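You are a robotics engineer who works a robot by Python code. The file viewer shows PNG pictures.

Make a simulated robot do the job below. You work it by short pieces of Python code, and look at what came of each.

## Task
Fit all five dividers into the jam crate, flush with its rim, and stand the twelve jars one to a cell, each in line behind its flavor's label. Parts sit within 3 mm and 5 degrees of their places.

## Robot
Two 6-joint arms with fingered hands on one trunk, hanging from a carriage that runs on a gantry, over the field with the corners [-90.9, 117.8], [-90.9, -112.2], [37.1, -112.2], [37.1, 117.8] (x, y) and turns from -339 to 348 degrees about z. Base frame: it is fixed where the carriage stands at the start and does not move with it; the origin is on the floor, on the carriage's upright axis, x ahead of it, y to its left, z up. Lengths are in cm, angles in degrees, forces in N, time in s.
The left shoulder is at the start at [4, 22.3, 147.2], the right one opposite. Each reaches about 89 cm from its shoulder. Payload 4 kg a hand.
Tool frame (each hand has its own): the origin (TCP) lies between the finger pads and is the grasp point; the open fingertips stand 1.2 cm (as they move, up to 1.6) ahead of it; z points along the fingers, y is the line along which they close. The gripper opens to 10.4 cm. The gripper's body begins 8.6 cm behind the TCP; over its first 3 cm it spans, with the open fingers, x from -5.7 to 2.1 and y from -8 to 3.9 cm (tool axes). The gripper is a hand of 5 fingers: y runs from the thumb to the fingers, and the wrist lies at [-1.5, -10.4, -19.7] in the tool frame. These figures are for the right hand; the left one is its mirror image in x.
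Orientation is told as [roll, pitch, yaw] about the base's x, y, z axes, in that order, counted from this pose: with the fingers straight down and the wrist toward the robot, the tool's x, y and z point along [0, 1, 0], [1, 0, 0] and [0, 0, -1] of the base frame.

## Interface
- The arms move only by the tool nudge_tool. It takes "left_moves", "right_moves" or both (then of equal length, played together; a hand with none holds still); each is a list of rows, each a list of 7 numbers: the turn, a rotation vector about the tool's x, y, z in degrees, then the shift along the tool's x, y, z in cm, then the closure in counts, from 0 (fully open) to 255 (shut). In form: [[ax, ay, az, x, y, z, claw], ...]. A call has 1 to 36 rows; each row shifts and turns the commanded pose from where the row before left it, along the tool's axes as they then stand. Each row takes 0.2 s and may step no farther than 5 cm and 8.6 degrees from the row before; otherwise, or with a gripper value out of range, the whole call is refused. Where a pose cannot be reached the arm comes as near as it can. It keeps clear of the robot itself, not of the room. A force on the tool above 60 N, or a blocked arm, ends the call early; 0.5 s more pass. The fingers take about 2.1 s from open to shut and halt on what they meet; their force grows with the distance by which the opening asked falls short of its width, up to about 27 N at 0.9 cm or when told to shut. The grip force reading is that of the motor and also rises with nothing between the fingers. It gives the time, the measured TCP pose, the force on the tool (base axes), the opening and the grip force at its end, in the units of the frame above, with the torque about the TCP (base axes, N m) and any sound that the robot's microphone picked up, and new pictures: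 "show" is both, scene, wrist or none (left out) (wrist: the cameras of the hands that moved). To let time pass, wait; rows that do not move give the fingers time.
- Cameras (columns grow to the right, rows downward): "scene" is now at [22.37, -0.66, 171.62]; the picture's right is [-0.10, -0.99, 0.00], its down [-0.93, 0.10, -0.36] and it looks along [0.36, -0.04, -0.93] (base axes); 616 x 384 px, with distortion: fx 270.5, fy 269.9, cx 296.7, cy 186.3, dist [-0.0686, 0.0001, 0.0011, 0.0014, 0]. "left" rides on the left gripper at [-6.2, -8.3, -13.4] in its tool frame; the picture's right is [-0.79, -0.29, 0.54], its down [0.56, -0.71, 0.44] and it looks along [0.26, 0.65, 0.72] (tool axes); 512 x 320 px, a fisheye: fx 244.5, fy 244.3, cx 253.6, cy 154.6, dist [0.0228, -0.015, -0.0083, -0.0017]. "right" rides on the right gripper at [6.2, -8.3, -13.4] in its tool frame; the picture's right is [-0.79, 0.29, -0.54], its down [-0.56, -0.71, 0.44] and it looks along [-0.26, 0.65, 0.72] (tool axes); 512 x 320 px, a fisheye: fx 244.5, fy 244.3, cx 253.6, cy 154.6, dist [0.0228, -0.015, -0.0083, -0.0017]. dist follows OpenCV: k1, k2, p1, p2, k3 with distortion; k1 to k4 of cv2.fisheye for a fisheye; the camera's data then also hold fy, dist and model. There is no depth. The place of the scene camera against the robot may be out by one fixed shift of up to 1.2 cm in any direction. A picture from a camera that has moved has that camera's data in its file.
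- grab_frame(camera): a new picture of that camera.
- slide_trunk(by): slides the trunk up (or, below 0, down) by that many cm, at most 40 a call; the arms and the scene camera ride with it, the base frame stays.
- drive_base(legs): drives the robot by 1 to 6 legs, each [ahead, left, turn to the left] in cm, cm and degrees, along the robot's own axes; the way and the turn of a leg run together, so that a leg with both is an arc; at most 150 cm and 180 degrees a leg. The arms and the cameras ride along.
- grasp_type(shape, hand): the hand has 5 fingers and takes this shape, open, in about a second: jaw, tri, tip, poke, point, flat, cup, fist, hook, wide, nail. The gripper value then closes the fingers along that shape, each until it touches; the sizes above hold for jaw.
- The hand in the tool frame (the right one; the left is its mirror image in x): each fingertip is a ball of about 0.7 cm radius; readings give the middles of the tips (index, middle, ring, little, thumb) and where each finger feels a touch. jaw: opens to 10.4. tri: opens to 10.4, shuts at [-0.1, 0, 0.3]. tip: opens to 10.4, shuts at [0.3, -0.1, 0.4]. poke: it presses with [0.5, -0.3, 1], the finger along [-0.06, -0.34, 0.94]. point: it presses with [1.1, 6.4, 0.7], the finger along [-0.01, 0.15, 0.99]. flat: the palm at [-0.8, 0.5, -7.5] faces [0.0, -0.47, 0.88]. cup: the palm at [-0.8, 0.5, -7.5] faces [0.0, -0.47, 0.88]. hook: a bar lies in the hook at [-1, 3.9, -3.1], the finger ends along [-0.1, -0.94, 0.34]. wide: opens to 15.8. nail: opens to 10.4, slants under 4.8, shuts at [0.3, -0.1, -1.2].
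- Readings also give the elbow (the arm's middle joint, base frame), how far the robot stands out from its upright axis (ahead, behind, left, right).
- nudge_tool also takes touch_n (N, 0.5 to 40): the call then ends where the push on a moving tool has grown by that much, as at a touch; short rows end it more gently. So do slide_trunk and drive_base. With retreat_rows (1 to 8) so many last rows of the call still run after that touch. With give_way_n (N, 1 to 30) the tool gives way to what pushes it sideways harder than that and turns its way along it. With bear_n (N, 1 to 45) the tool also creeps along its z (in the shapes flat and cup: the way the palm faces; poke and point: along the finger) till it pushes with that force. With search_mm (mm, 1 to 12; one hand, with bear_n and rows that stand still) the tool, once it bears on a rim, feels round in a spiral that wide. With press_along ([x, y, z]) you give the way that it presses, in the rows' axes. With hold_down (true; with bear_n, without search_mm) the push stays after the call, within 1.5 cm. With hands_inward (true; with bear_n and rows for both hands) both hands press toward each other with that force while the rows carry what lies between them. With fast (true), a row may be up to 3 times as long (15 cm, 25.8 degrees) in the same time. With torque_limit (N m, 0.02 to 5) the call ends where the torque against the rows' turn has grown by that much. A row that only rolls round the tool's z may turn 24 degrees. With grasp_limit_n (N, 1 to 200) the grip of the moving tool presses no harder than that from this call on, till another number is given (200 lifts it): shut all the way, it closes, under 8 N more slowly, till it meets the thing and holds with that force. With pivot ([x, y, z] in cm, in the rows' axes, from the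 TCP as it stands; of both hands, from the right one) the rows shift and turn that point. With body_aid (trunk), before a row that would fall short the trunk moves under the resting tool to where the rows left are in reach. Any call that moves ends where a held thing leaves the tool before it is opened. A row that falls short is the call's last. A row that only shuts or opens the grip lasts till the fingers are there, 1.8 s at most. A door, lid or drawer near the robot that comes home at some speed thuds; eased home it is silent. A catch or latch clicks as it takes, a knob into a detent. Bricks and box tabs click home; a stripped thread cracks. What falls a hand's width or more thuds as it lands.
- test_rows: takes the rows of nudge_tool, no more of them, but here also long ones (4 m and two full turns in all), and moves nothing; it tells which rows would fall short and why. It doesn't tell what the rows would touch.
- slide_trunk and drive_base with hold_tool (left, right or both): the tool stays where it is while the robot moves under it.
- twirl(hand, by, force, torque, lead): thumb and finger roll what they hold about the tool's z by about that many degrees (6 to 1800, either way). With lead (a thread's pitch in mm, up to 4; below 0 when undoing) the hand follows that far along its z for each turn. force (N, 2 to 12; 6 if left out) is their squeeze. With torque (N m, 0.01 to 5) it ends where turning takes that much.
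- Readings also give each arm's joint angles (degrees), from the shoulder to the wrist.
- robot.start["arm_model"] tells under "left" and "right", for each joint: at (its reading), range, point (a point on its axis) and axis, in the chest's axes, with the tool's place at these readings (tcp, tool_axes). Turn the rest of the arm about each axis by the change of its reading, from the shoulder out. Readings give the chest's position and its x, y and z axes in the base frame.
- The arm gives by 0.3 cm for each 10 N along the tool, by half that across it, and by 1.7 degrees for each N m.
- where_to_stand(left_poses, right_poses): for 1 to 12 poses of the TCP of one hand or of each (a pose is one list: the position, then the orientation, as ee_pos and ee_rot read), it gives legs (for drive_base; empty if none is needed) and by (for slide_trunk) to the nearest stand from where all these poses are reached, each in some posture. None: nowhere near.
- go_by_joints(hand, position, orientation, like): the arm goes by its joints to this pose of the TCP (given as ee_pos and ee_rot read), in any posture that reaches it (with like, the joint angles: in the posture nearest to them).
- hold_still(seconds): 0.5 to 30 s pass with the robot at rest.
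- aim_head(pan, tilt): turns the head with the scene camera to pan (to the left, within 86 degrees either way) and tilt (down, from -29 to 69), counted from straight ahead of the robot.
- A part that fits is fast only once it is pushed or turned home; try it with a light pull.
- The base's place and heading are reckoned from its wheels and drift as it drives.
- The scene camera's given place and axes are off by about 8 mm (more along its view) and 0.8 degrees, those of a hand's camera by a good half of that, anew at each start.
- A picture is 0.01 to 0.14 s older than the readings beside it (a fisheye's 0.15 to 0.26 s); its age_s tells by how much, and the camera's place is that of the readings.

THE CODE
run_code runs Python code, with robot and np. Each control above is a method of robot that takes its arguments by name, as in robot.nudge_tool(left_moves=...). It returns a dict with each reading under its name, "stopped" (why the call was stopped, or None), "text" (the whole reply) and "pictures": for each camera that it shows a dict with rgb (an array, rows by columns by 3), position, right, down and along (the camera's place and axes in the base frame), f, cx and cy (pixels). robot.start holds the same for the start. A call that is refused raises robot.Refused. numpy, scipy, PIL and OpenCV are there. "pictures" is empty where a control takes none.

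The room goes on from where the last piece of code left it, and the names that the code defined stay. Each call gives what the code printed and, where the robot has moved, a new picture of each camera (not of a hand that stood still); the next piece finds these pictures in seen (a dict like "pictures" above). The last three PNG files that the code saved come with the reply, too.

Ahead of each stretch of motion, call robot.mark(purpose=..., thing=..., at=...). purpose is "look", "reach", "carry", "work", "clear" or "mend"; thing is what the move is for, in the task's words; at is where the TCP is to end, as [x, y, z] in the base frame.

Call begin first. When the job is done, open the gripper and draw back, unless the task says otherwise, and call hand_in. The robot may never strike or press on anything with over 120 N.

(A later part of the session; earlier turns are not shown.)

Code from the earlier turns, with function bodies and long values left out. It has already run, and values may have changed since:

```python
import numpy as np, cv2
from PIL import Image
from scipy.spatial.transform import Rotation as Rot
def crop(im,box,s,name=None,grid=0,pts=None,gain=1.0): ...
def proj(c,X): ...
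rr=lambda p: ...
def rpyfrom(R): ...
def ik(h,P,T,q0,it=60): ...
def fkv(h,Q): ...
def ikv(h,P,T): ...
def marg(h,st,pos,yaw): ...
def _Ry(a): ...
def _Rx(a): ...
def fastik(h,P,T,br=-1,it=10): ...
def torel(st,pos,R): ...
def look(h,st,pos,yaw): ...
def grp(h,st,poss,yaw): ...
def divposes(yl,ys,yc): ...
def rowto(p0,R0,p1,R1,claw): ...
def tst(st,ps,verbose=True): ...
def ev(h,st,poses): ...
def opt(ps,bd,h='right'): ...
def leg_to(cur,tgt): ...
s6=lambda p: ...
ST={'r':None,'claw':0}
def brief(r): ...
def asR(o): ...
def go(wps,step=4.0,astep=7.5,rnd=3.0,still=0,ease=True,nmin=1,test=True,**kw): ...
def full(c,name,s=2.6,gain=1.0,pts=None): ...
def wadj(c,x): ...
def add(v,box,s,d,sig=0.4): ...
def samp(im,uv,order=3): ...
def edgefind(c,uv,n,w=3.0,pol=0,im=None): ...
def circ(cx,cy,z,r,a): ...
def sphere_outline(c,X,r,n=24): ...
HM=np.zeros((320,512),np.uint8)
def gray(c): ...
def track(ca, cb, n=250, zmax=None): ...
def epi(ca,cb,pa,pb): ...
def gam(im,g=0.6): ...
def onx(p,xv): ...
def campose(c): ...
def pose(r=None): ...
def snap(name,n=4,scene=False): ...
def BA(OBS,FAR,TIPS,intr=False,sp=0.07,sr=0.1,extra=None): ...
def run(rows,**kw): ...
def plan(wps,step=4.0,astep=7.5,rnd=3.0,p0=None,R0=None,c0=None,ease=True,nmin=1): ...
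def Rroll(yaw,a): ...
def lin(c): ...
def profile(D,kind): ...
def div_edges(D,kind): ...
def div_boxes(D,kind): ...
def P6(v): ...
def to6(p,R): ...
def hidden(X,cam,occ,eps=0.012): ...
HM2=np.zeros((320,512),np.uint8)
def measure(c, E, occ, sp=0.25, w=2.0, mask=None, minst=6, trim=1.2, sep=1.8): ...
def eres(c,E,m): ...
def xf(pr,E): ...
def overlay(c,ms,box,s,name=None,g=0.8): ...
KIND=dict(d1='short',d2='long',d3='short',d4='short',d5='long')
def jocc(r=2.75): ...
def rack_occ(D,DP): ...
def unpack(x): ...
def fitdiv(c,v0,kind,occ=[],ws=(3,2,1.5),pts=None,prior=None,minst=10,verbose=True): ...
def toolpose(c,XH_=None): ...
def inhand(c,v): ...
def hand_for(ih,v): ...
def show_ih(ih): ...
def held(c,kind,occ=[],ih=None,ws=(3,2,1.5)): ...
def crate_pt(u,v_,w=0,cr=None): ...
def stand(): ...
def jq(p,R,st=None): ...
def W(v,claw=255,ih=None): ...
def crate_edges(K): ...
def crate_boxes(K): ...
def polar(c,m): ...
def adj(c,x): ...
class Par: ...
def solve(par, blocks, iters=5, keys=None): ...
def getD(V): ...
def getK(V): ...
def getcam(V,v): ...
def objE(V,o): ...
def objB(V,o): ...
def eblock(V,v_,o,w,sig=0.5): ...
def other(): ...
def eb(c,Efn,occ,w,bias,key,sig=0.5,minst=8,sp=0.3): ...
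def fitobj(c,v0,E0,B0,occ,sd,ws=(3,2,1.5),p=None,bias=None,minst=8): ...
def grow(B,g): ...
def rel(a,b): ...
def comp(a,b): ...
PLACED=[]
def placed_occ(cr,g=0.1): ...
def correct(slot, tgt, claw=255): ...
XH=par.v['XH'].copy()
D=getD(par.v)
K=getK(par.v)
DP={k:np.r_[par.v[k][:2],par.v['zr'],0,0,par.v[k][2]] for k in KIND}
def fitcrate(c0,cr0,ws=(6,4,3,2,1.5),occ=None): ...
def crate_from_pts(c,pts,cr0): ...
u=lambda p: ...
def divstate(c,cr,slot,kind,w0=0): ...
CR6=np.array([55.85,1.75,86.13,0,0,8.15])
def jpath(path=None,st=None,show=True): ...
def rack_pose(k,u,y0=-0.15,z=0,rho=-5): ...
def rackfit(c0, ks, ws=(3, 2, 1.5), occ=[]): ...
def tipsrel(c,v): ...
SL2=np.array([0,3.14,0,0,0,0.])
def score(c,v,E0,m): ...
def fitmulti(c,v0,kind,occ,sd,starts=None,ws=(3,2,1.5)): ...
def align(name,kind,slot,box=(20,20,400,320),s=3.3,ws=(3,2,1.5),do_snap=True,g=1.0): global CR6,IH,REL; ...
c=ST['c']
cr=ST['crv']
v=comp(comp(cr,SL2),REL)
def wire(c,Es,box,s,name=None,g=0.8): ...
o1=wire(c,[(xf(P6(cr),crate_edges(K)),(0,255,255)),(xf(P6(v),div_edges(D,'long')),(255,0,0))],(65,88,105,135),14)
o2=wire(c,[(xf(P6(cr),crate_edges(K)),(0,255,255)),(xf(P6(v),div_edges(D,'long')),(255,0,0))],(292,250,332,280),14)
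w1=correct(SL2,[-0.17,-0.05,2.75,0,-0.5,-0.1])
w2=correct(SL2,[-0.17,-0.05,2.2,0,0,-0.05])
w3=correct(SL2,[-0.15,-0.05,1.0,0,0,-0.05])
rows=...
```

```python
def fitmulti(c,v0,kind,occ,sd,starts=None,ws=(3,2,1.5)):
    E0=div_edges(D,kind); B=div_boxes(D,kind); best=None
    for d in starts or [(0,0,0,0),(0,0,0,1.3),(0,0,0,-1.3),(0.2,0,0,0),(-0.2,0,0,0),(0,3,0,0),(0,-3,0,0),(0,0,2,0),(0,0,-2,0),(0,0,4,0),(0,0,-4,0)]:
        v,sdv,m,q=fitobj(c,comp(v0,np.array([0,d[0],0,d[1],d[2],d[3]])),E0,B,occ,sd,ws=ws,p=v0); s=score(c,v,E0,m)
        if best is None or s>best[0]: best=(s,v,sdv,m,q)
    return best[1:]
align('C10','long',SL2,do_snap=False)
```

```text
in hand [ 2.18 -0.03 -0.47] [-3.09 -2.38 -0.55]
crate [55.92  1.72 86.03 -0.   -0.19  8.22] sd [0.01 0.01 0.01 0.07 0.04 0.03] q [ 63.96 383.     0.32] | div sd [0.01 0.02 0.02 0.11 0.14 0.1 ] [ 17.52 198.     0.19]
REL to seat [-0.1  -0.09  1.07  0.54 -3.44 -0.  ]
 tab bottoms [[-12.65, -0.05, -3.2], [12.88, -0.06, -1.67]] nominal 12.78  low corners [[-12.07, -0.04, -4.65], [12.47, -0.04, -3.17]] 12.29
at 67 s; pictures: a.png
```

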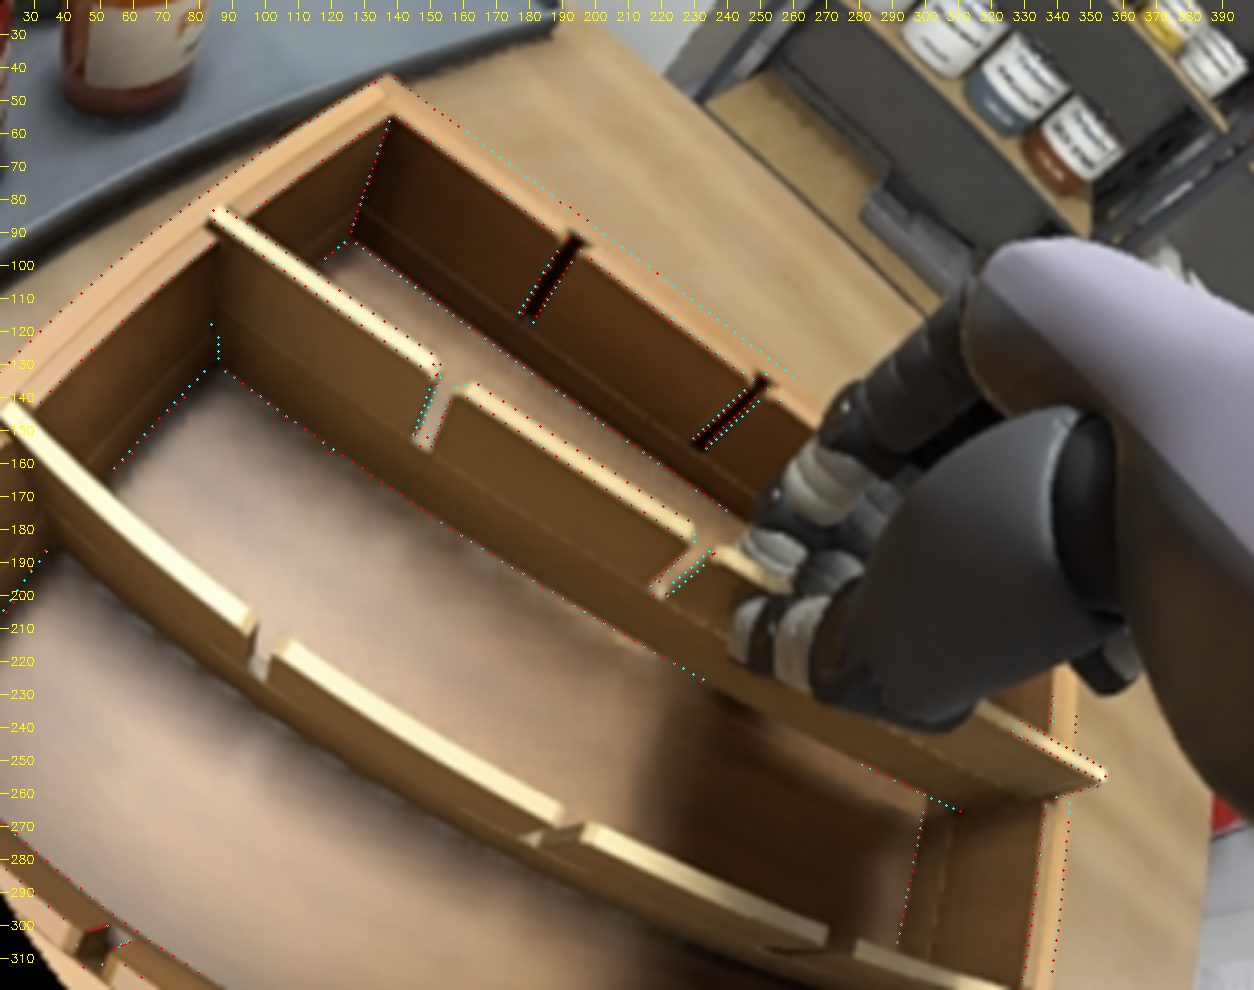

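```python
robot.mark(purpose='work',thing='long divider',at=[57.4,5.2,85.6])
w1=correct(SL2,[-0.15,-0.07,1.7,0.3,-1.1,0]); w2=correct(SL2,[-0.13,-0.07,1.2,0.2,-0.4,0]); w3=correct(SL2,[-0.08,-0.07,0.7,0.2,0,0])
rows=plan([w1],step=0.3,astep=1,ease=False)+plan([w2],step=0.2,ease=False,p0=w1[0],R0=w1[1])+plan([w3],step=0.27,ease=False,p0=w2[0],R0=w2[1])+[[0]*6+[255]]
run(rows,touch_n=4.5)
align('C11','long',SL2)
```

```text
t 69.4 stop: stopped in row 9 (right hand): the force on the tool changed by as much as was asked; the commanded pose now lies on the row's line, as far along as the tool got pos [57.48, 5.39, 86.42] rot [1.9, -3.6, 99.0] F [-2.0, -0.4, 2.9] T [0.01, 0.0, -0.01] w 0.2 g 8.9
    right_fingertips: [[0.57, 0.67, 0.4], [-0.98, 0.71, 0.27], [-2.64, -0.41, -6.55], [-4.22, -0.64, -7.04], [-0.14, -0.81, 0.27]]
    right_touch: [[0.71, 0.29, 0.23], [-0.98, 0.14, 0.25], -, -, [-0.05, -0.25, 0.28]]
    right_joint angles: [-4.4, 52.6, 0.0, 40.5, 115.2, -38.8, -75.7]
    right joints allow a turn about the tool's z of: [10.0, 0.0]
    stopped in row 9 (right hand): the force on the tool changed by as much as was asked; the commanded pose now lies on the row's line, as far along as the tool got
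    cmd [57.5   5.24 86.42] [ 1.82 -3.36 98.99]
C11 cam-based pose [57.56  5.25 86.37] [ 2.04 -3.63 98.89]
in hand [ 2.23 -0.01 -0.42] [-3.71 -5.15 -0.65]
crate [55.88  1.78 86.12  0.04 -0.12  8.09] sd [0.01 0.01 0.01 0.07 0.04 0.04] q [ 75.8  388.     0.34] | div sd [0.01 0.02 0.02 0.11 0.15 0.1 ] [ 16.73 193.     0.14]
REL to seat [-0.07 -0.01  0.74 -0.15 -2.94 -0.04]
 tab bottoms [[-12.66, -0.01, -3.43], [12.88, -0.03, -2.12]] nominal 12.78  low corners [[-12.09, -0.01, -4.88], [12.46, -0.03, -3.62]] 12.29
at 69 s; pictures: scene, right, a.png
```

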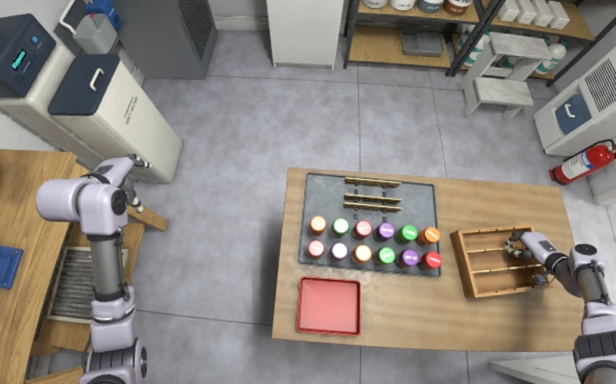

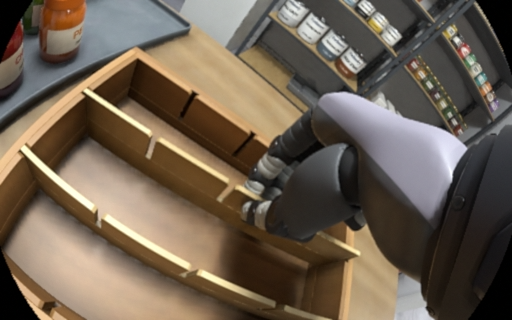

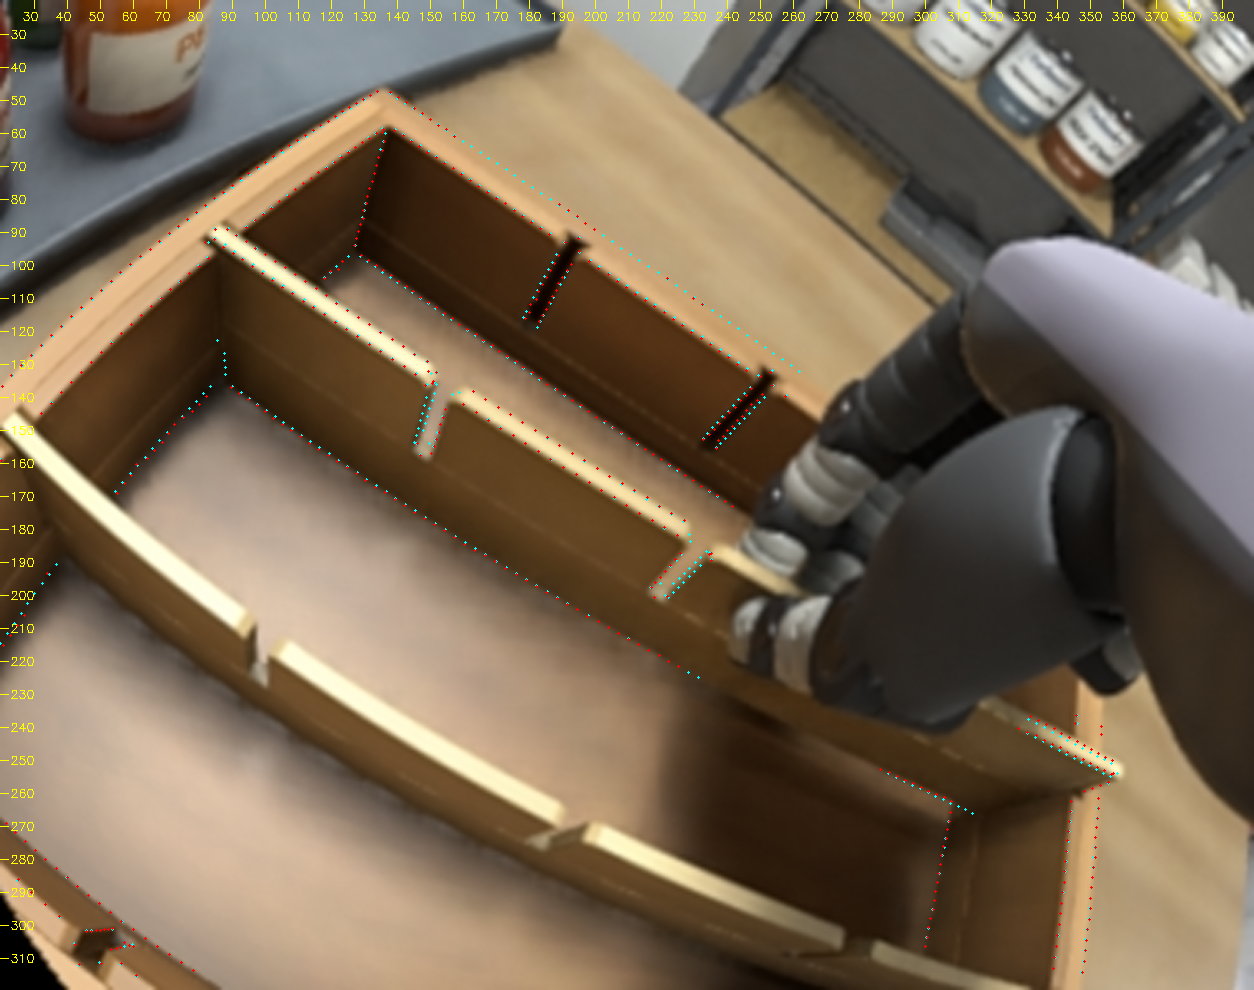

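```python
robot.mark(purpose='mend',thing='long divider',at=[57.3,5.2,87.2])
w1=correct(SL2,[-0.25,-0.01,0.95,0,-2.6,0]); w2=correct(SL2,[-0.2,-0.01,1.5,0,-0.7,0])
rows=plan([w1],ease=False)+plan([w2],step=0.25,astep=1,ease=False,p0=w1[0],R0=w1[1])+[[0]*6+[255]]*2
run(rows,touch_n=6)
align('C12','long',SL2)
```

```text
t 70.6 stop: None pos [57.31, 5.21, 86.75] rot [4.4, -3.7, 98.8] F [0.2, 1.1, -5.2] T [0.03, 0.01, -0.01] w 0.08 g 9.5
    right_mean force: [0.27, 1.05, -4.02]
    right_fingertips: [[0.57, 0.67, 0.4], [-1.04, 0.63, 0.38], [-2.64, -0.41, -6.55], [-4.22, -0.64, -7.04], [-0.14, -0.81, 0.27]]
    right_touch: [[0.63, 0.28, 0.44], [-1.11, 0.21, 0.4], -, -, [-0.13, -0.17, 0.26]]
    right_joint angles: [-3.1, 53.0, 0.0, 38.2, 116.6, -42.0, -76.2]
    right joints allow a turn about the tool's z of: [10.0, 0.0]
    cmd [57.35  5.22 87.09] [ 4.07 -3.54 98.91]
C12 cam-based pose [57.4   5.09 86.72] [ 4.39 -3.79 98.73]
in hand [ 2.19 -0.05 -0.1 ] [-3.74 -8.07 -0.18]
crate [55.8   1.69 85.99  0.06 -0.16  8.31] sd [0.01 0.01 0.01 0.07 0.04 0.04] q [ 72.97 394.     0.33] | div sd [0.01 0.02 0.02 0.11 0.15 0.1 ] [ 14.4  194.     0.18]
REL to seat [-0.09 -0.09  1.   -0.01 -3.5  -0.  ]
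 tab bottoms [[-12.64, -0.09, -3.3], [12.88, -0.09, -1.73]] nominal 12.78  low corners [[-12.06, -0.09, -4.74], [12.48, -0.09, -3.24]] 12.29
at 71 s; pictures: scene, right, a.png
```

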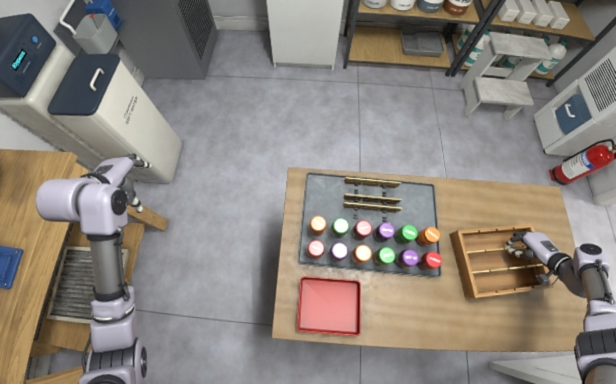

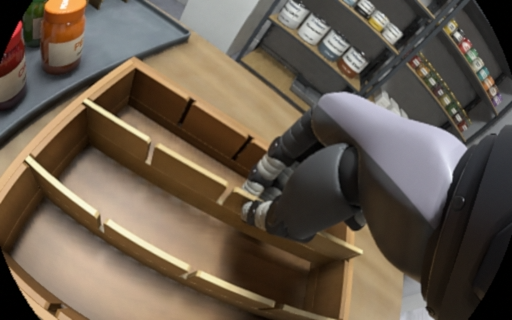

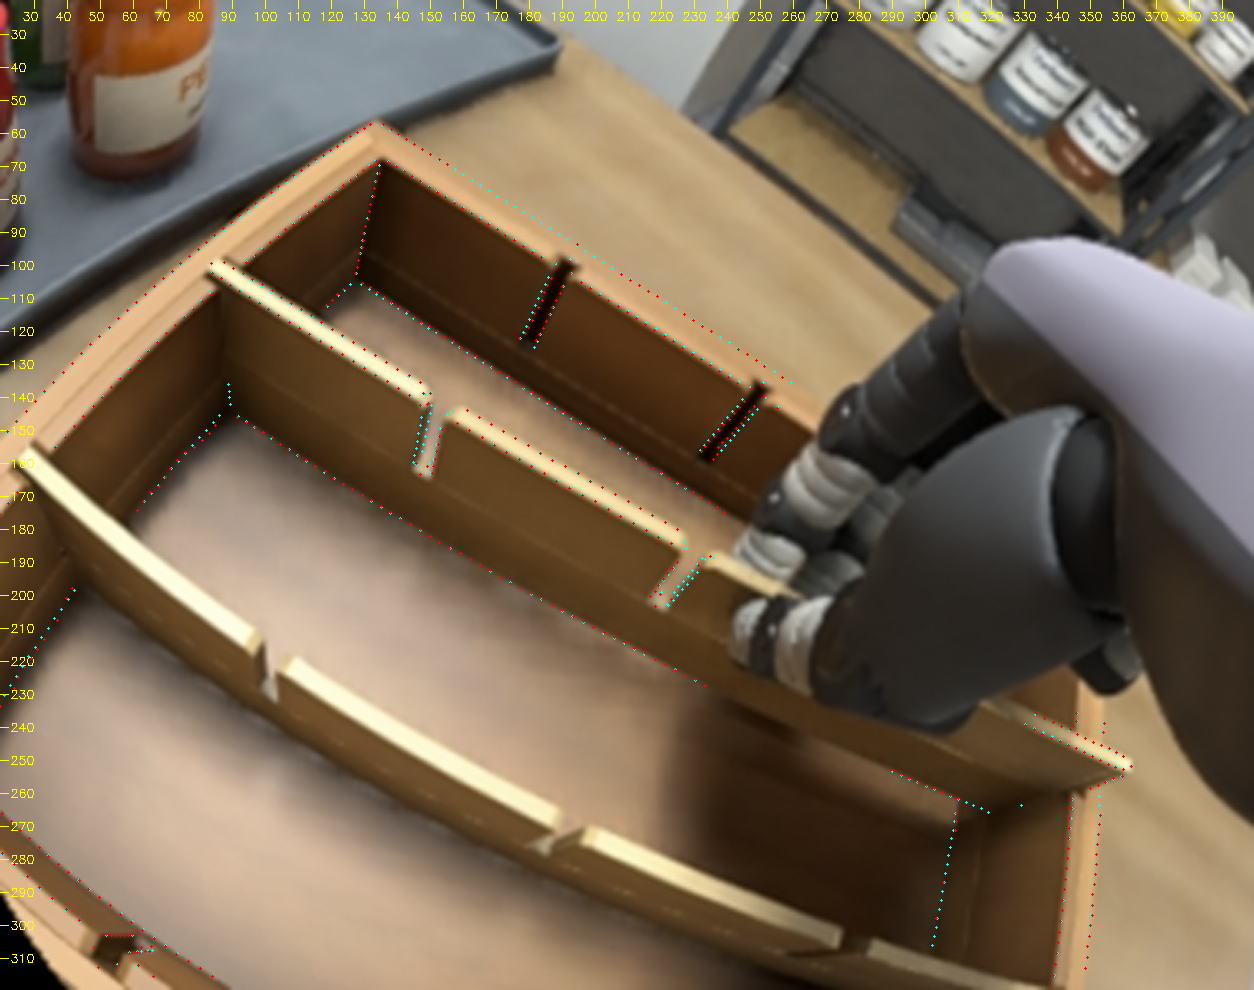

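```python
pc,Rc=ST['cmd']; crv=CR6.copy(); Uw=P6(crv)[1][:,0]; Vw=P6(crv)[1][:,1]
robot.mark(purpose='mend',thing='long divider',at=[52.3,4.4,86.0])
go([(pc+[0.03,0.03,-0.8],Rc,255)],step=0.2,ease=False,still=1,touch_n=10)
align('C13','long',SL2)
```

```text
t 72.0 stop: None pos [57.3, 5.35, 86.35] rot [4.4, -3.7, 98.8] F [-3.3, -1.8, 4.9] T [-0.05, 0.03, 0.0] w 0.09 g 8.5
    right_fingertips: [[0.62, 0.64, 0.42], [-1.05, 0.62, 0.4], [-2.64, -0.41, -6.55], [-4.22, -0.64, -7.04], [-0.03, -0.81, 0.25]]
    right_touch: [[0.67, 0.12, 0.43], [-0.96, 0.14, 0.23], -, -, [0.03, -0.34, 0.31]]
    right_joint angles: [1.1, 52.0, 0.0, 32.7, 115.5, -44.4, -79.3]
    right joints allow a turn about the tool's z of: [10.0, 0.0]
    cmd [57.38  5.25 86.29] [ 4.07 -3.54 98.91]
C13 cam-based pose [57.42  5.25 86.41] [ 4.46 -3.8  98.75]
in hand [ 2.33 -0.06 -0.21] [-5.02 -7.98 -0.33]
crate [55.7   1.68 86.07  0.04 -0.16  8.33] sd [0.01 0.01 0.01 0.08 0.04 0.04] q [ 68.75 383.     0.32] | div sd [0.01 0.02 0.03 0.12 0.16 0.11] [ 13.67 191.     0.18]
REL to seat [-0.08  0.04  0.72 -1.28 -3.33 -0.14]
 tab bottoms [[-12.64, -0.01, -3.53], [12.88, -0.07, -2.05]] nominal 12.78  low corners [[-12.06, -0.04, -4.98], [12.48, -0.1, -3.55]] 12.29
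at 72 s; pictures: scene, right, a.png
```

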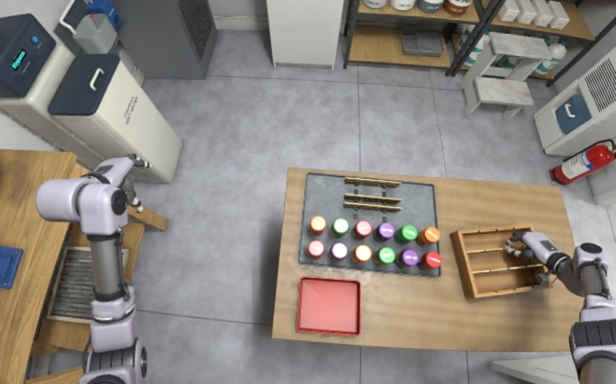

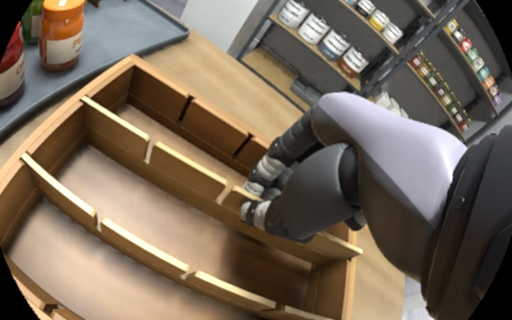

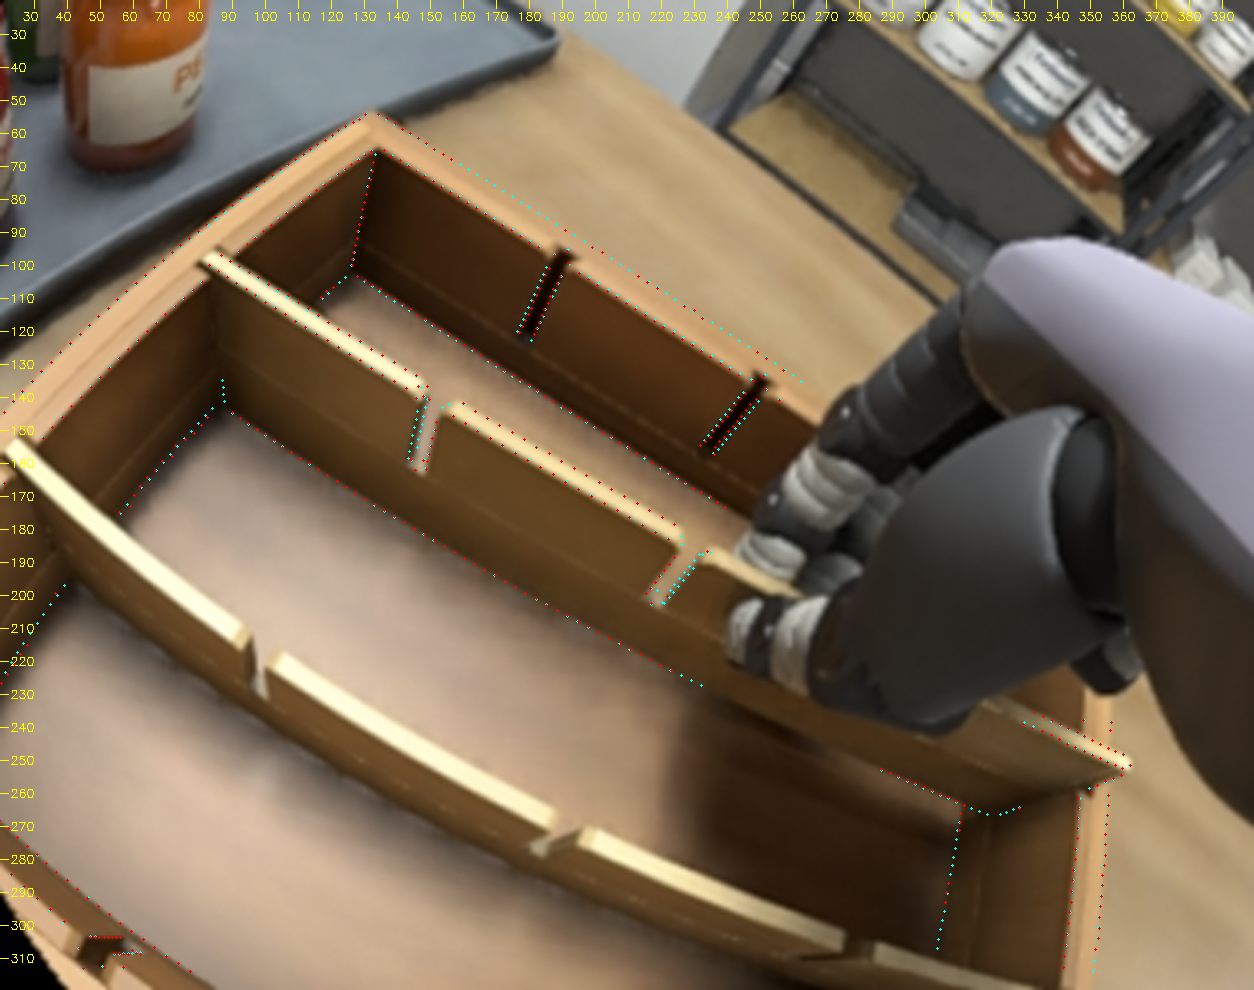

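```python
crv=ST['crv'].copy(); print(crv)
for u_ in(-3.14,-9.2):
    for pitch in(-4,0,4,8):
        p_=crate_pt(u_,3.14,-0.2); R_=Rroll(98.3,-3.5)@Rot.from_euler('y',pitch,degrees=True).as_matrix(); print(u_,pitch,rpyfrom(R_).round(1),jq(p_,R_),jq(p_+[0,0,1.2],R_))
```

```text
[55.69962844  1.67857798 86.07443745  0.03976726 -0.16186959  8.32632763]
-3.14 -4 [-4.  -3.5 98.3] (array([-24.,  51.,  72.,  83., -16., -37.]), 8) (array([-27.,  52.,  75.,  79., -15., -31.]), 7)
-3.14 0 [ 0.  -3.5 98.3] (array([-22.,  52.,  68.,  99., -21., -50.]), 13) (array([-25.,  54.,  71.,  97., -19., -45.]), 11)
-3.14 4 [ 4.  -3.5 98.3] (array([-18.,  53.,  62., 110., -27., -58.]), 19) (array([-22.,  55.,  66., 110., -25., -55.]), 17)
-3.14 8 [ 8.  -3.5 98.3] (array([-14.,  53.,  55., 116., -34., -64.]), 22) (array([-18.,  55.,  60., 116., -32., -61.]), 20)
-9.2 -4 [-4.  -3.5 98.3] (array([-29.,  44.,  82.,  47., -15.,  -5.]), 7) (array([-32.,  46.,  85.,  43., -14.,   1.]), 6)
-9.2 0 [ 0.  -3.5 98.3] (array([-29.,  47.,  82.,  64., -16., -17.]), 8) (array([-31.,  49.,  84.,  60., -15., -11.]), 7)
-9.2 4 [ 4.  -3.5 98.3] (array([-28.,  50.,  79.,  82., -18., -30.]), 10) (array([-30.,  51.,  82.,  79., -16., -25.]), 8)
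-9.2 8 [ 8.  -3.5 98.3] (array([-26.,  51.,  75.,  99., -22., -42.]), 14) (array([-28.,  54.,  79.,  97., -20., -39.]), 12)
at 72 s; pictures: none, as the robot has not moved
```

```python
pc,Rc=ST['cmd']; CR6=np.array([55.8,1.7,86.08,0,0,8.3]); Uw=P6(CR6)[1][:,0]; Vw=P6(CR6)[1][:,1]
run([[0,0,0,0,0,-0.15,214],[0]*6+[214]])
pc,Rc=ST['cmd']
go([(pc-Uw*11.5+[0,0,-0.8],Rc,214)],step=2.0,still=1,touch_n=4)
snap('C14'); C14['mask']=np.maximum(HM2,cv2.erode(HM,np.ones((15,15))))
cr,m,c=fitcrate(C14,CR6,ws=(3,2,1.5),occ=[('box',P6(comp(comp(CR6,SL2),REL)),grow(div_boxes(D,'long'),0.15))])
v,sd,mv,q=fitmulti(c,comp(comp(cr,SL2),REL),'long',[('box',P6(cr),crate_boxes(K))]+placed_occ(cr),[.05,.05,.5,1,2,.2]); REL=rel(comp(cr,SL2),v); print(REL.round(2)); tipsrel(c,v); overlay(c,[m,mv],(20,0,440,320),3,'a.png',g=1)
```

```text
t 72.9 stop: None pos [57.34, 5.36, 86.36] rot [4.3, -3.8, 98.8] F [-0.8, -0.3, 0.7] T [0.0, 0.02, -0.04] w 0.46 g 0.0
    right_fingertips: [[0.68, 0.9, 0.39], [-1.04, 0.92, 0.38], [-2.64, -0.41, -6.55], [-4.22, -0.64, -7.04], [0.05, -1.08, 0.31]]
    right_joint angles: [0.8, 52.0, 0.0, 33.1, 115.5, -44.1, -79.0]
    right joints allow a turn about the tool's z of: [10.0, 0.0]
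    cmd [57.39  5.24 86.44] [ 4.07 -3.54 98.91]
t 78.3 stop: None pos [45.87, 3.57, 85.6] rot [4.3, -3.7, 98.8] F [-0.2, -0.4, 0.6] T [0.04, 0.02, -0.01] w 1.63 g 0.1
    right_fingertips: [[0.71, 1.55, 0.35], [-1.05, 1.51, 0.43], [-2.63, -0.66, -5.58], [-4.21, -1.07, -6.17], [-0.11, -1.66, 0.27]]
    right_joint angles: [-26.7, 49.1, 0.0, 78.5, 84.7, -18.5, -33.1]
    right joints allow a turn about the tool's z of: [0.0, 0.0]
    cmd [46.01  3.58 85.64] [ 4.07 -3.54 98.91]
C14 cam-based pose [45.93  3.69 85.62] [ 4.45 -3.7  98.78]
crate [55.71  1.63 86.13  0.09  0.23  8.42] [ 11.77 134.     0.3 ]
[-0.11  0.14  0.66 -1.15 -3.08  0.16]
tool [-9.31  0.23 -0.7 ] tips [[-10.06, 1.79, -0.83], [-8.32, 1.78, -1.14], [-9.23, -1.41, -1.12]]
at 78 s; pictures: scene, right, a.png
```

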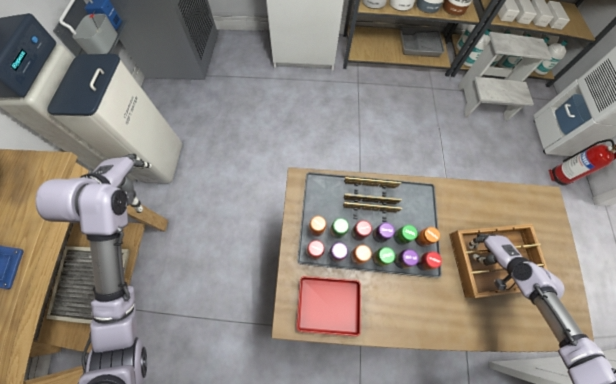

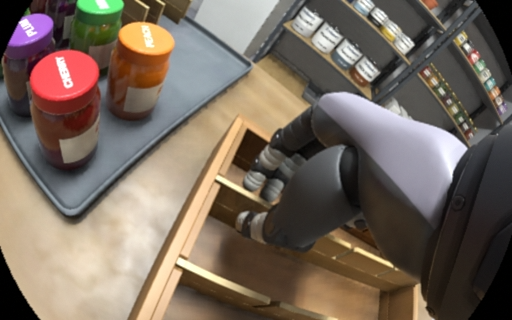

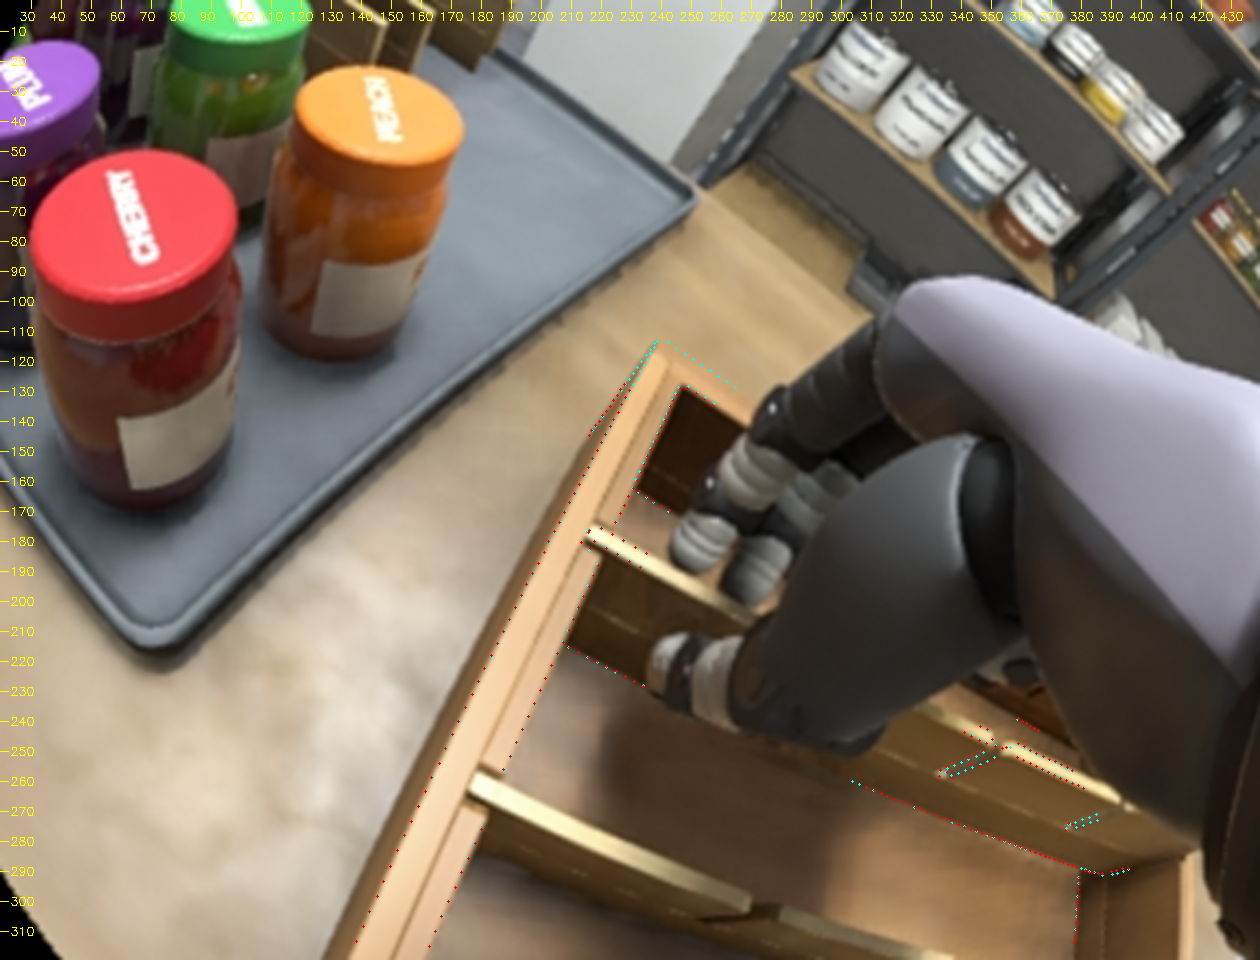

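```python
pc,Rc=ST['cmd']
rows=plan([(pc-Vw*0.2,Rc,228)],ease=False)+[[0]*6+[255]]*2
run(rows,grasp_limit_n=10)
vw=comp(comp(cr,SL2),REL); pt,Rt=toolpose(c); pt=pt-Vw*0.2
p_,R_=P6(vw); IH=(Rt.T@(p_-pt),Rt.T@R_)
pn,Rn=hand_for(IH,comp(comp(cr,SL2),np.array([REL[0]-0.08,REL[1]-0.05,1.35,REL[3],-0.6,REL[5]]))); pc,Rc=ST['cmd']; print(pn-pt,rpyfrom(Rn@Rt.T@Rc))
go([(pc+pn-pt,Rn@Rt.T@Rc,255)],step=0.2,astep=1,ease=False,still=2,touch_n=6)
def state(name,slot,kind,guess):
    global REL,IH
    c0=snap(name); c0['mask']=np.maximum(HM2,cv2.erode(HM,np.ones((15,15))))
    cr,m,c=fitcrate(c0,CR6,ws=(3,2,1.5),occ=[('box',P6(comp(comp(CR6,slot),guess)),grow(div_boxes(D,kind),0.3))])
    v,sd,mv,q=fitmulti(c,comp(comp(cr,slot),guess),kind,[('box',P6(cr),crate_boxes(K))]+placed_occ(cr),[.08,.08,.5,1,2,.2]); REL=rel(comp(cr,slot),v); print('REL',REL.round(2),np.round(q,2)); tipsrel(c,v); overlay(c,[m,mv],(20,0,440,320),3,'a.png',g=1)
    IH=inhand(c,v); ST['crv']=cr; ST['c']=c; L=D['L']-(0 if kind=='long' else D['p']/2)
    print(' low corners',xf(P6(REL),np.array([[-L+D['tab'],0,-D['H']],[L-D['tab'],0,-D['H']]])).round(2).tolist())
state('C15',SL2,'long',np.array([-0.1,0,1.1,0,-1.2,0]))
```

```text
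t 80.0 stop: None pos [45.91, 3.51, 85.64] rot [4.3, -3.7, 98.8] F [-0.5, 3.1, -0.2] T [0.02, 0.0, -0.02] w 0.21 g 10.7
    right_mean force: [-0.54, 2.04, -0.1]
    right_fingertips: [[0.61, 0.72, 0.37], [-1.03, 0.7, 0.44], [-2.6, -0.72, -5.97], [-4.2, -1.07, -6.48], [-0.01, -0.68, 0.17]]
    right_touch: [[0.58, 0.18, 0.32], [-0.94, 0.19, 0.41], -, -, [-0.06, -0.27, 0.25]]
    right_joint angles: [-27.0, 49.3, 0.0, 78.5, 85.6, -18.2, -33.8]
    right joints allow a turn about the tool's z of: [0.0, 0.0]
    cmd [46.04  3.38 85.64] [ 4.07 -3.54 98.91]
[-0.11031963 -0.06882779  1.09598603] [ 6.55105412 -3.55568424 98.75728412]
t 81.7 stop: None pos [45.8, 3.45, 86.76] rot [6.6, -3.7, 98.6] F [1.0, 1.6, -1.0] T [0.01, 0.03, 0.02] w 0.19 g 10.0
    right_mean force: [-0.17, 1.73, -0.64]
    right_fingertips: [[0.55, 0.62, 0.43], [-1.06, 0.61, 0.36], [-2.67, -0.56, -6.55], [-4.38, -0.76, -6.96], [-0.01, -0.68, 0.17]]
    right_touch: [[0.59, 0.07, 0.35], [-1.03, 0.06, 0.43], -, -, [0.01, -0.33, 0.28]]
    right_joint angles: [-28.5, 52.2, 0.0, 79.7, 92.2, -18.7, -35.6]
    right joints allow a turn about the tool's z of: [0.0, 0.0]
    cmd [45.93  3.32 86.74] [ 6.55 -3.56 98.76]
C15 cam-based pose [45.97  3.39 86.7 ] [ 6.67 -3.75 98.6 ]
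crate [55.78  1.54 86.12  0.14  0.21  8.62] [  9.7  123.     0.28]
REL [-0.15  0.03  1.32  0.25 -0.42 -0.04] [ 14.93 116.     0.2 ]
tool [-9.28  0.12 -0.72] tips [[-9.88, 0.76, -1.04], [-8.27, 0.76, -1.16], [-9.29, -0.55, -0.93]]
 low corners [[-12.4, 0.06, -3.76], [12.18, 0.04, -3.58]]
at 82 s; pictures: scene, right, a.png
```

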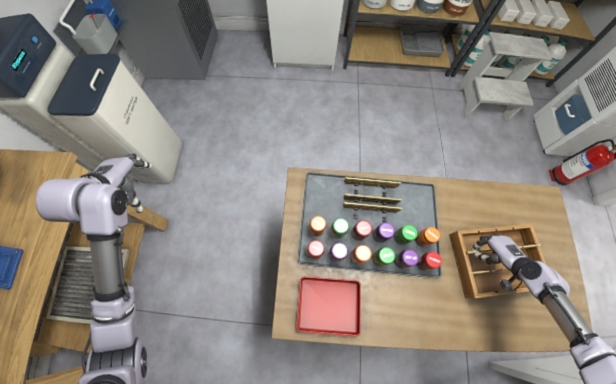

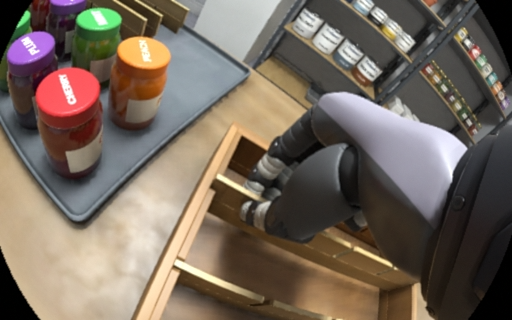

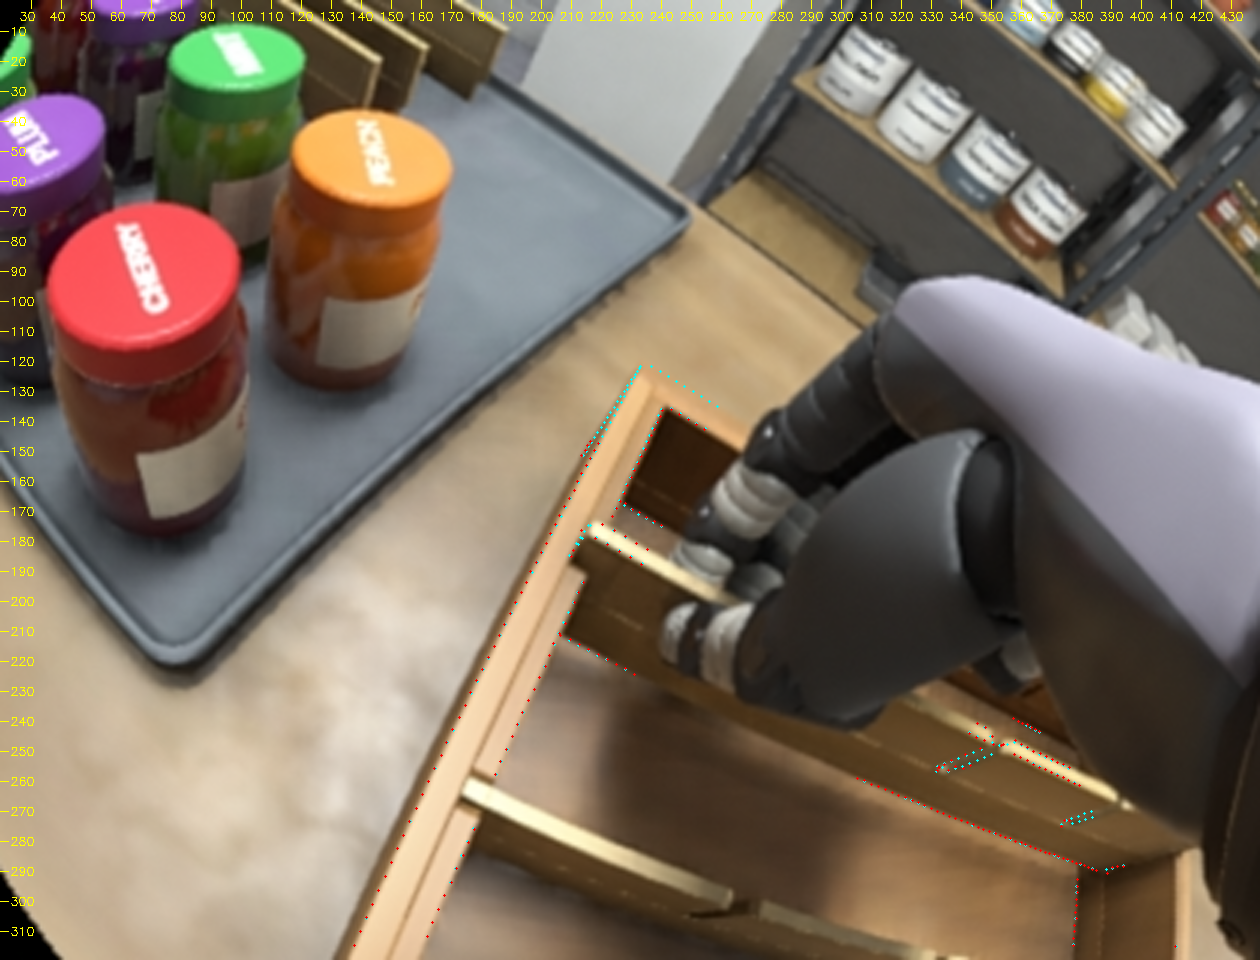

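```python
robot.mark(purpose='work',thing='long divider',at=[46,3.5,85.4])
u0,v0=REL[0]+0.02,REL[1]+0.12
w1=correct(SL2,[u0,v0,1.05,0.25,0.3,-0.04]); w2=correct(SL2,[u0,v0,0.25,0.25,0.2,-0.04]); w3=correct(SL2,[u0,v0,-0.35,0.25,0,-0.04])
rows=plan([w1],step=0.1,astep=0.3,ease=False)+plan([w2],step=0.27,ease=False,p0=w1[0],R0=w1[1])+plan([w3],step=0.16,ease=False,p0=w2[0],R0=w2[1])+[[0]*6+[255]]
run(rows,touch_n=4.5)
state('C16',SL2,'long',np.array([-0.1,0,0.1,0,0,0]))
```

```text
t 84.6 stop: stopped in row 12 (right hand): the force on the tool changed by as much as was asked; the commanded pose now lies on the row's line, as far along as the tool got pos [45.81, 3.57, 85.51] rot [7.2, -3.7, 98.5] F [0.9, 0.1, 0.6] T [-0.01, -0.01, 0.0] w 0.15 g 10.1
    right_fingertips: [[0.71, 0.47, 0.37], [-1.06, 0.61, 0.36], [-2.71, -0.38, -6.45], [-4.3, -0.72, -7.16], [-0.04, -0.92, 0.23]]
    right_touch: [[0.61, 0.12, 0.36], [-0.92, 0.12, 0.29], -, -, [-0.03, -0.31, 0.3]]
    right_joint angles: [-25.1, 50.2, 0.0, 75.3, 96.5, -21.2, -42.5]
    right joints allow a turn about the tool's z of: [0.0, -50.0]
    stopped in row 12 (right hand): the force on the tool changed by as much as was asked; the commanded pose now lies on the row's line, as far along as the tool got
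    cmd [45.92  3.44 85.51] [ 7.09 -3.56 98.72]
C16 cam-based pose [45.99  3.54 85.37] [ 7.17 -3.82 98.6 ]
crate [55.77  1.6  86.12  0.11  0.04  8.59] [ 12.36 111.     0.33]
REL [-0.09  0.07 -0.05 -0.62  0.15  0.04] [  9.67 111.     0.15]
tool [-9.29  0.18 -0.73] tips [[-10.04, 0.67, -0.98], [-8.28, 0.82, -1.17], [-9.28, -0.72, -1.03]]
 low corners [[-12.39, 0.01, -5.01], [12.19, 0.03, -5.08]]
at 85 s; pictures: scene, right, a.png
```

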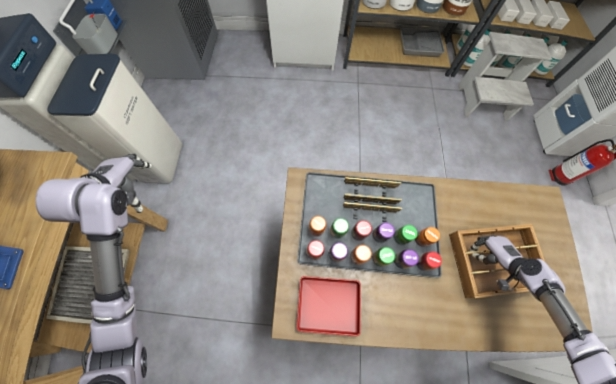

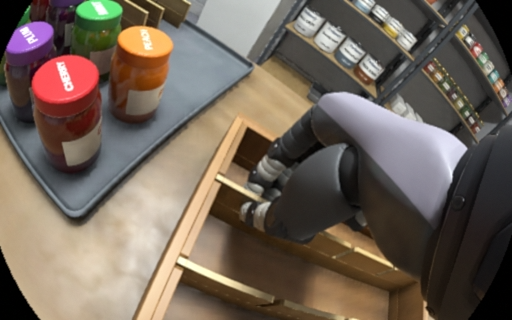

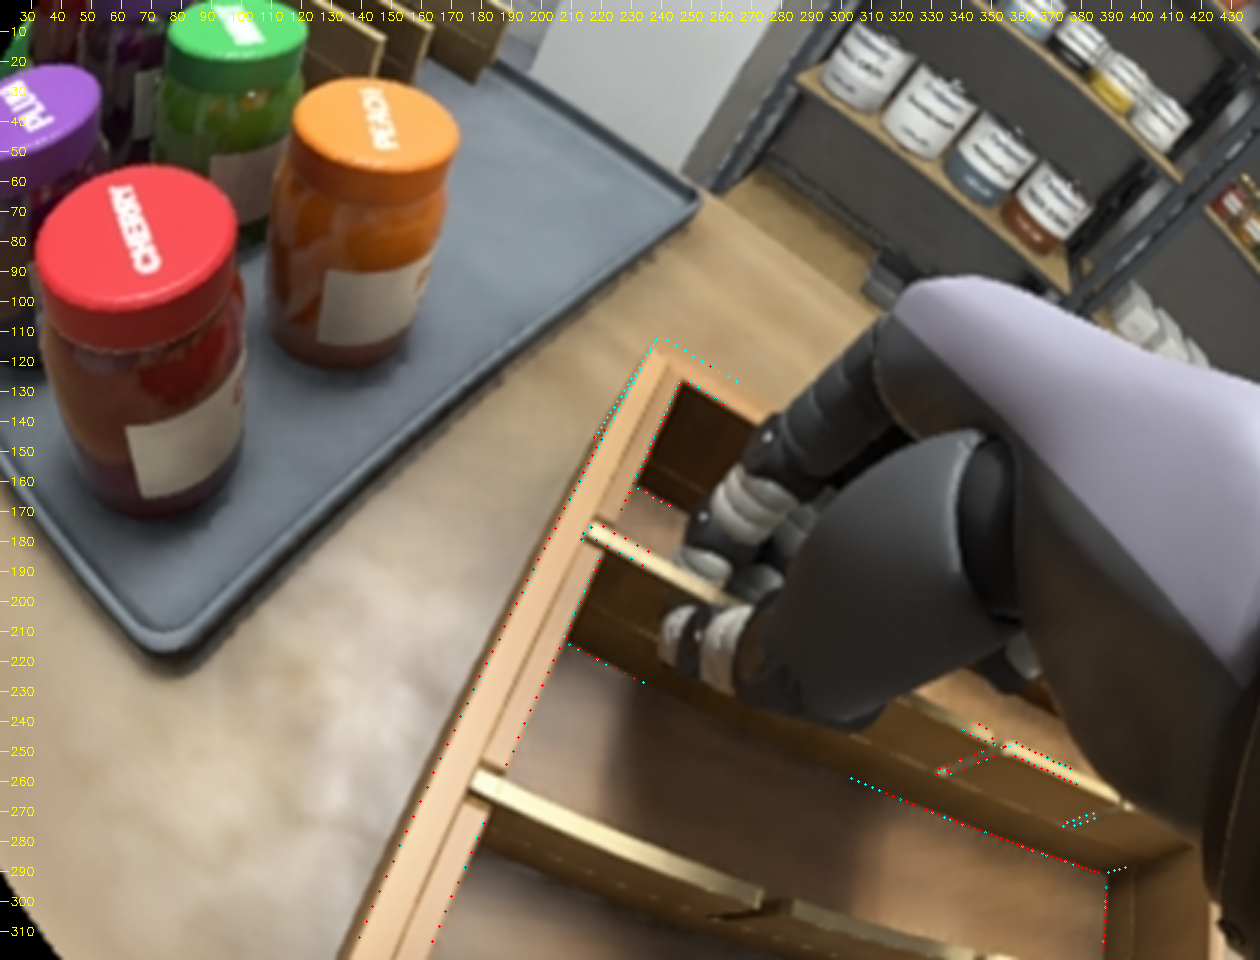

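```python
PLACED.append(('long',SL2.copy())); CR6=np.array([55.8,1.62,86.1,0,0,8.5])
robot.mark(purpose='clear',thing='long divider',at=[45.8,3.6,89])
run([[0]*6+[208]]*2)
robot.mark(purpose='reach',thing='short divider',at=[13.7,26.0,84.8])
pc,Rc=ST['cmd']; ph,Rh=rack_pose('d1',-0.1,y0=-0.05,z=1.4,rho=-4)
wps=[(pc+[0,0,4.2],Rc,208),([36,14,92],Rroll(94,-1),208),([20,24.5,90.5],Rroll(89,-3),208),(ph+[0.6,0,1.6],Rh,208),(ph,Rh,208)]
rows=plan(wps,step=3.6); Q,m=jpath(show=False); print(m.round(0),abs(np.diff(Q,axis=0)).max(0).round(0))
go(wps,step=3.6,still=2); snap('E1',scene=True)
def rackdiv(c0,k,others,guess=None):
    c=adj(c0,XH); occ=[('box',P6(DP[j]),grow(div_boxes(D,KIND[j]),0.1)) for j in others]+jocc(2.8)
    v,sd,m,q=fitmulti(c,DP[k] if guess is None else guess,KIND[k],occ,[.3,.2,.2,2,.3,.4] if guess is None else [.3,.3,.3,4,2,2],starts=[(0,0,0,0),(0.2,0,0,0),(-0.2,0,0,0),(0,3,0,0),(0,-3,0,0)] if guess is None else None)
    print(k,v.round(2),np.round(q,2)); tipsrel(c,v); overlay(c,[m],(60,40,400,320),3.2,'a.png'); return c,v
c,v=rackdiv(E1,'d1',['d3','d4'])
crs,m,cs=fitcrate(SE1,CR6,ws=(2,1.5)); overlay(cs,[m],(440,215,560,305),9,'c.png',g=1)
```

```text
t 86.1 stop: None pos [45.81, 3.57, 85.49] rot [7.2, -3.7, 98.5] F [-1.3, -0.1, -0.5] T [0.03, 0.02, -0.03] w 1.99 g 0.1
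    right_mean force: [-0.07, 0.13, 0.35]
    right_fingertips: [[0.73, 1.7, 0.42], [-0.85, 1.71, 0.42], [-2.53, -0.71, -5.59], [-4.14, -0.91, -6.15], [-0.04, -1.74, 0.22]]
    right_joint angles: [-25.1, 50.1, 0.0, 75.3, 96.5, -21.2, -42.5]
    right joints allow a turn about the tool's z of: [0.0, -50.0]
    cmd [45.92  3.44 85.51] [ 7.09 -3.56 98.72]
[11.  8. 10. 16. 24. 31. 35. 38. 39. 40. 39. 37. 34. 31. 29.] [ 6.  6.  5. 22.  7. 20.]
t 89.6 stop: None pos [13.26, 26.22, 87.01] rot [0.0, -4.2, 88.5] F [-0.3, -0.3, -0.8] T [0.0, -0.04, 0.04] w 2.02 g 0.1
    right_mean force: [0.11, 0.09, -0.3]
    right_fingertips: [[0.73, 1.7, 0.42], [-0.85, 1.71, 0.42], [-2.71, -0.65, -5.54], [-4.14, -0.91, -6.15], [0.0, -1.69, 0.34]]
    right_joint angles: [15.2, 0.2, 0.0, 61.2, -12.9, -36.5, 19.5]
    right joints allow a turn about the tool's z of: [80.0, -80.0]
    cmd [13.5  26.   86.96] [ 0.   -4.   88.39]
E1 cam-based pose [13.35 26.06 87.03] [-0.02 -4.21 88.46]
d1 [13.57 26.08 85.54  0.25 -0.06 -1.76] [ 19.88 148.     0.16]
tool [-0.21 -0.01  1.49] tips [[-0.95, 1.71, 1.19], [0.63, 1.72, 1.19], [-0.21, -1.68, 1.03]]
crate [55.83  1.63 86.1   0.    0.    8.54] [ 52.88 344.     0.27]
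at 90 s; pictures: scene, right, a.png, c.png
```

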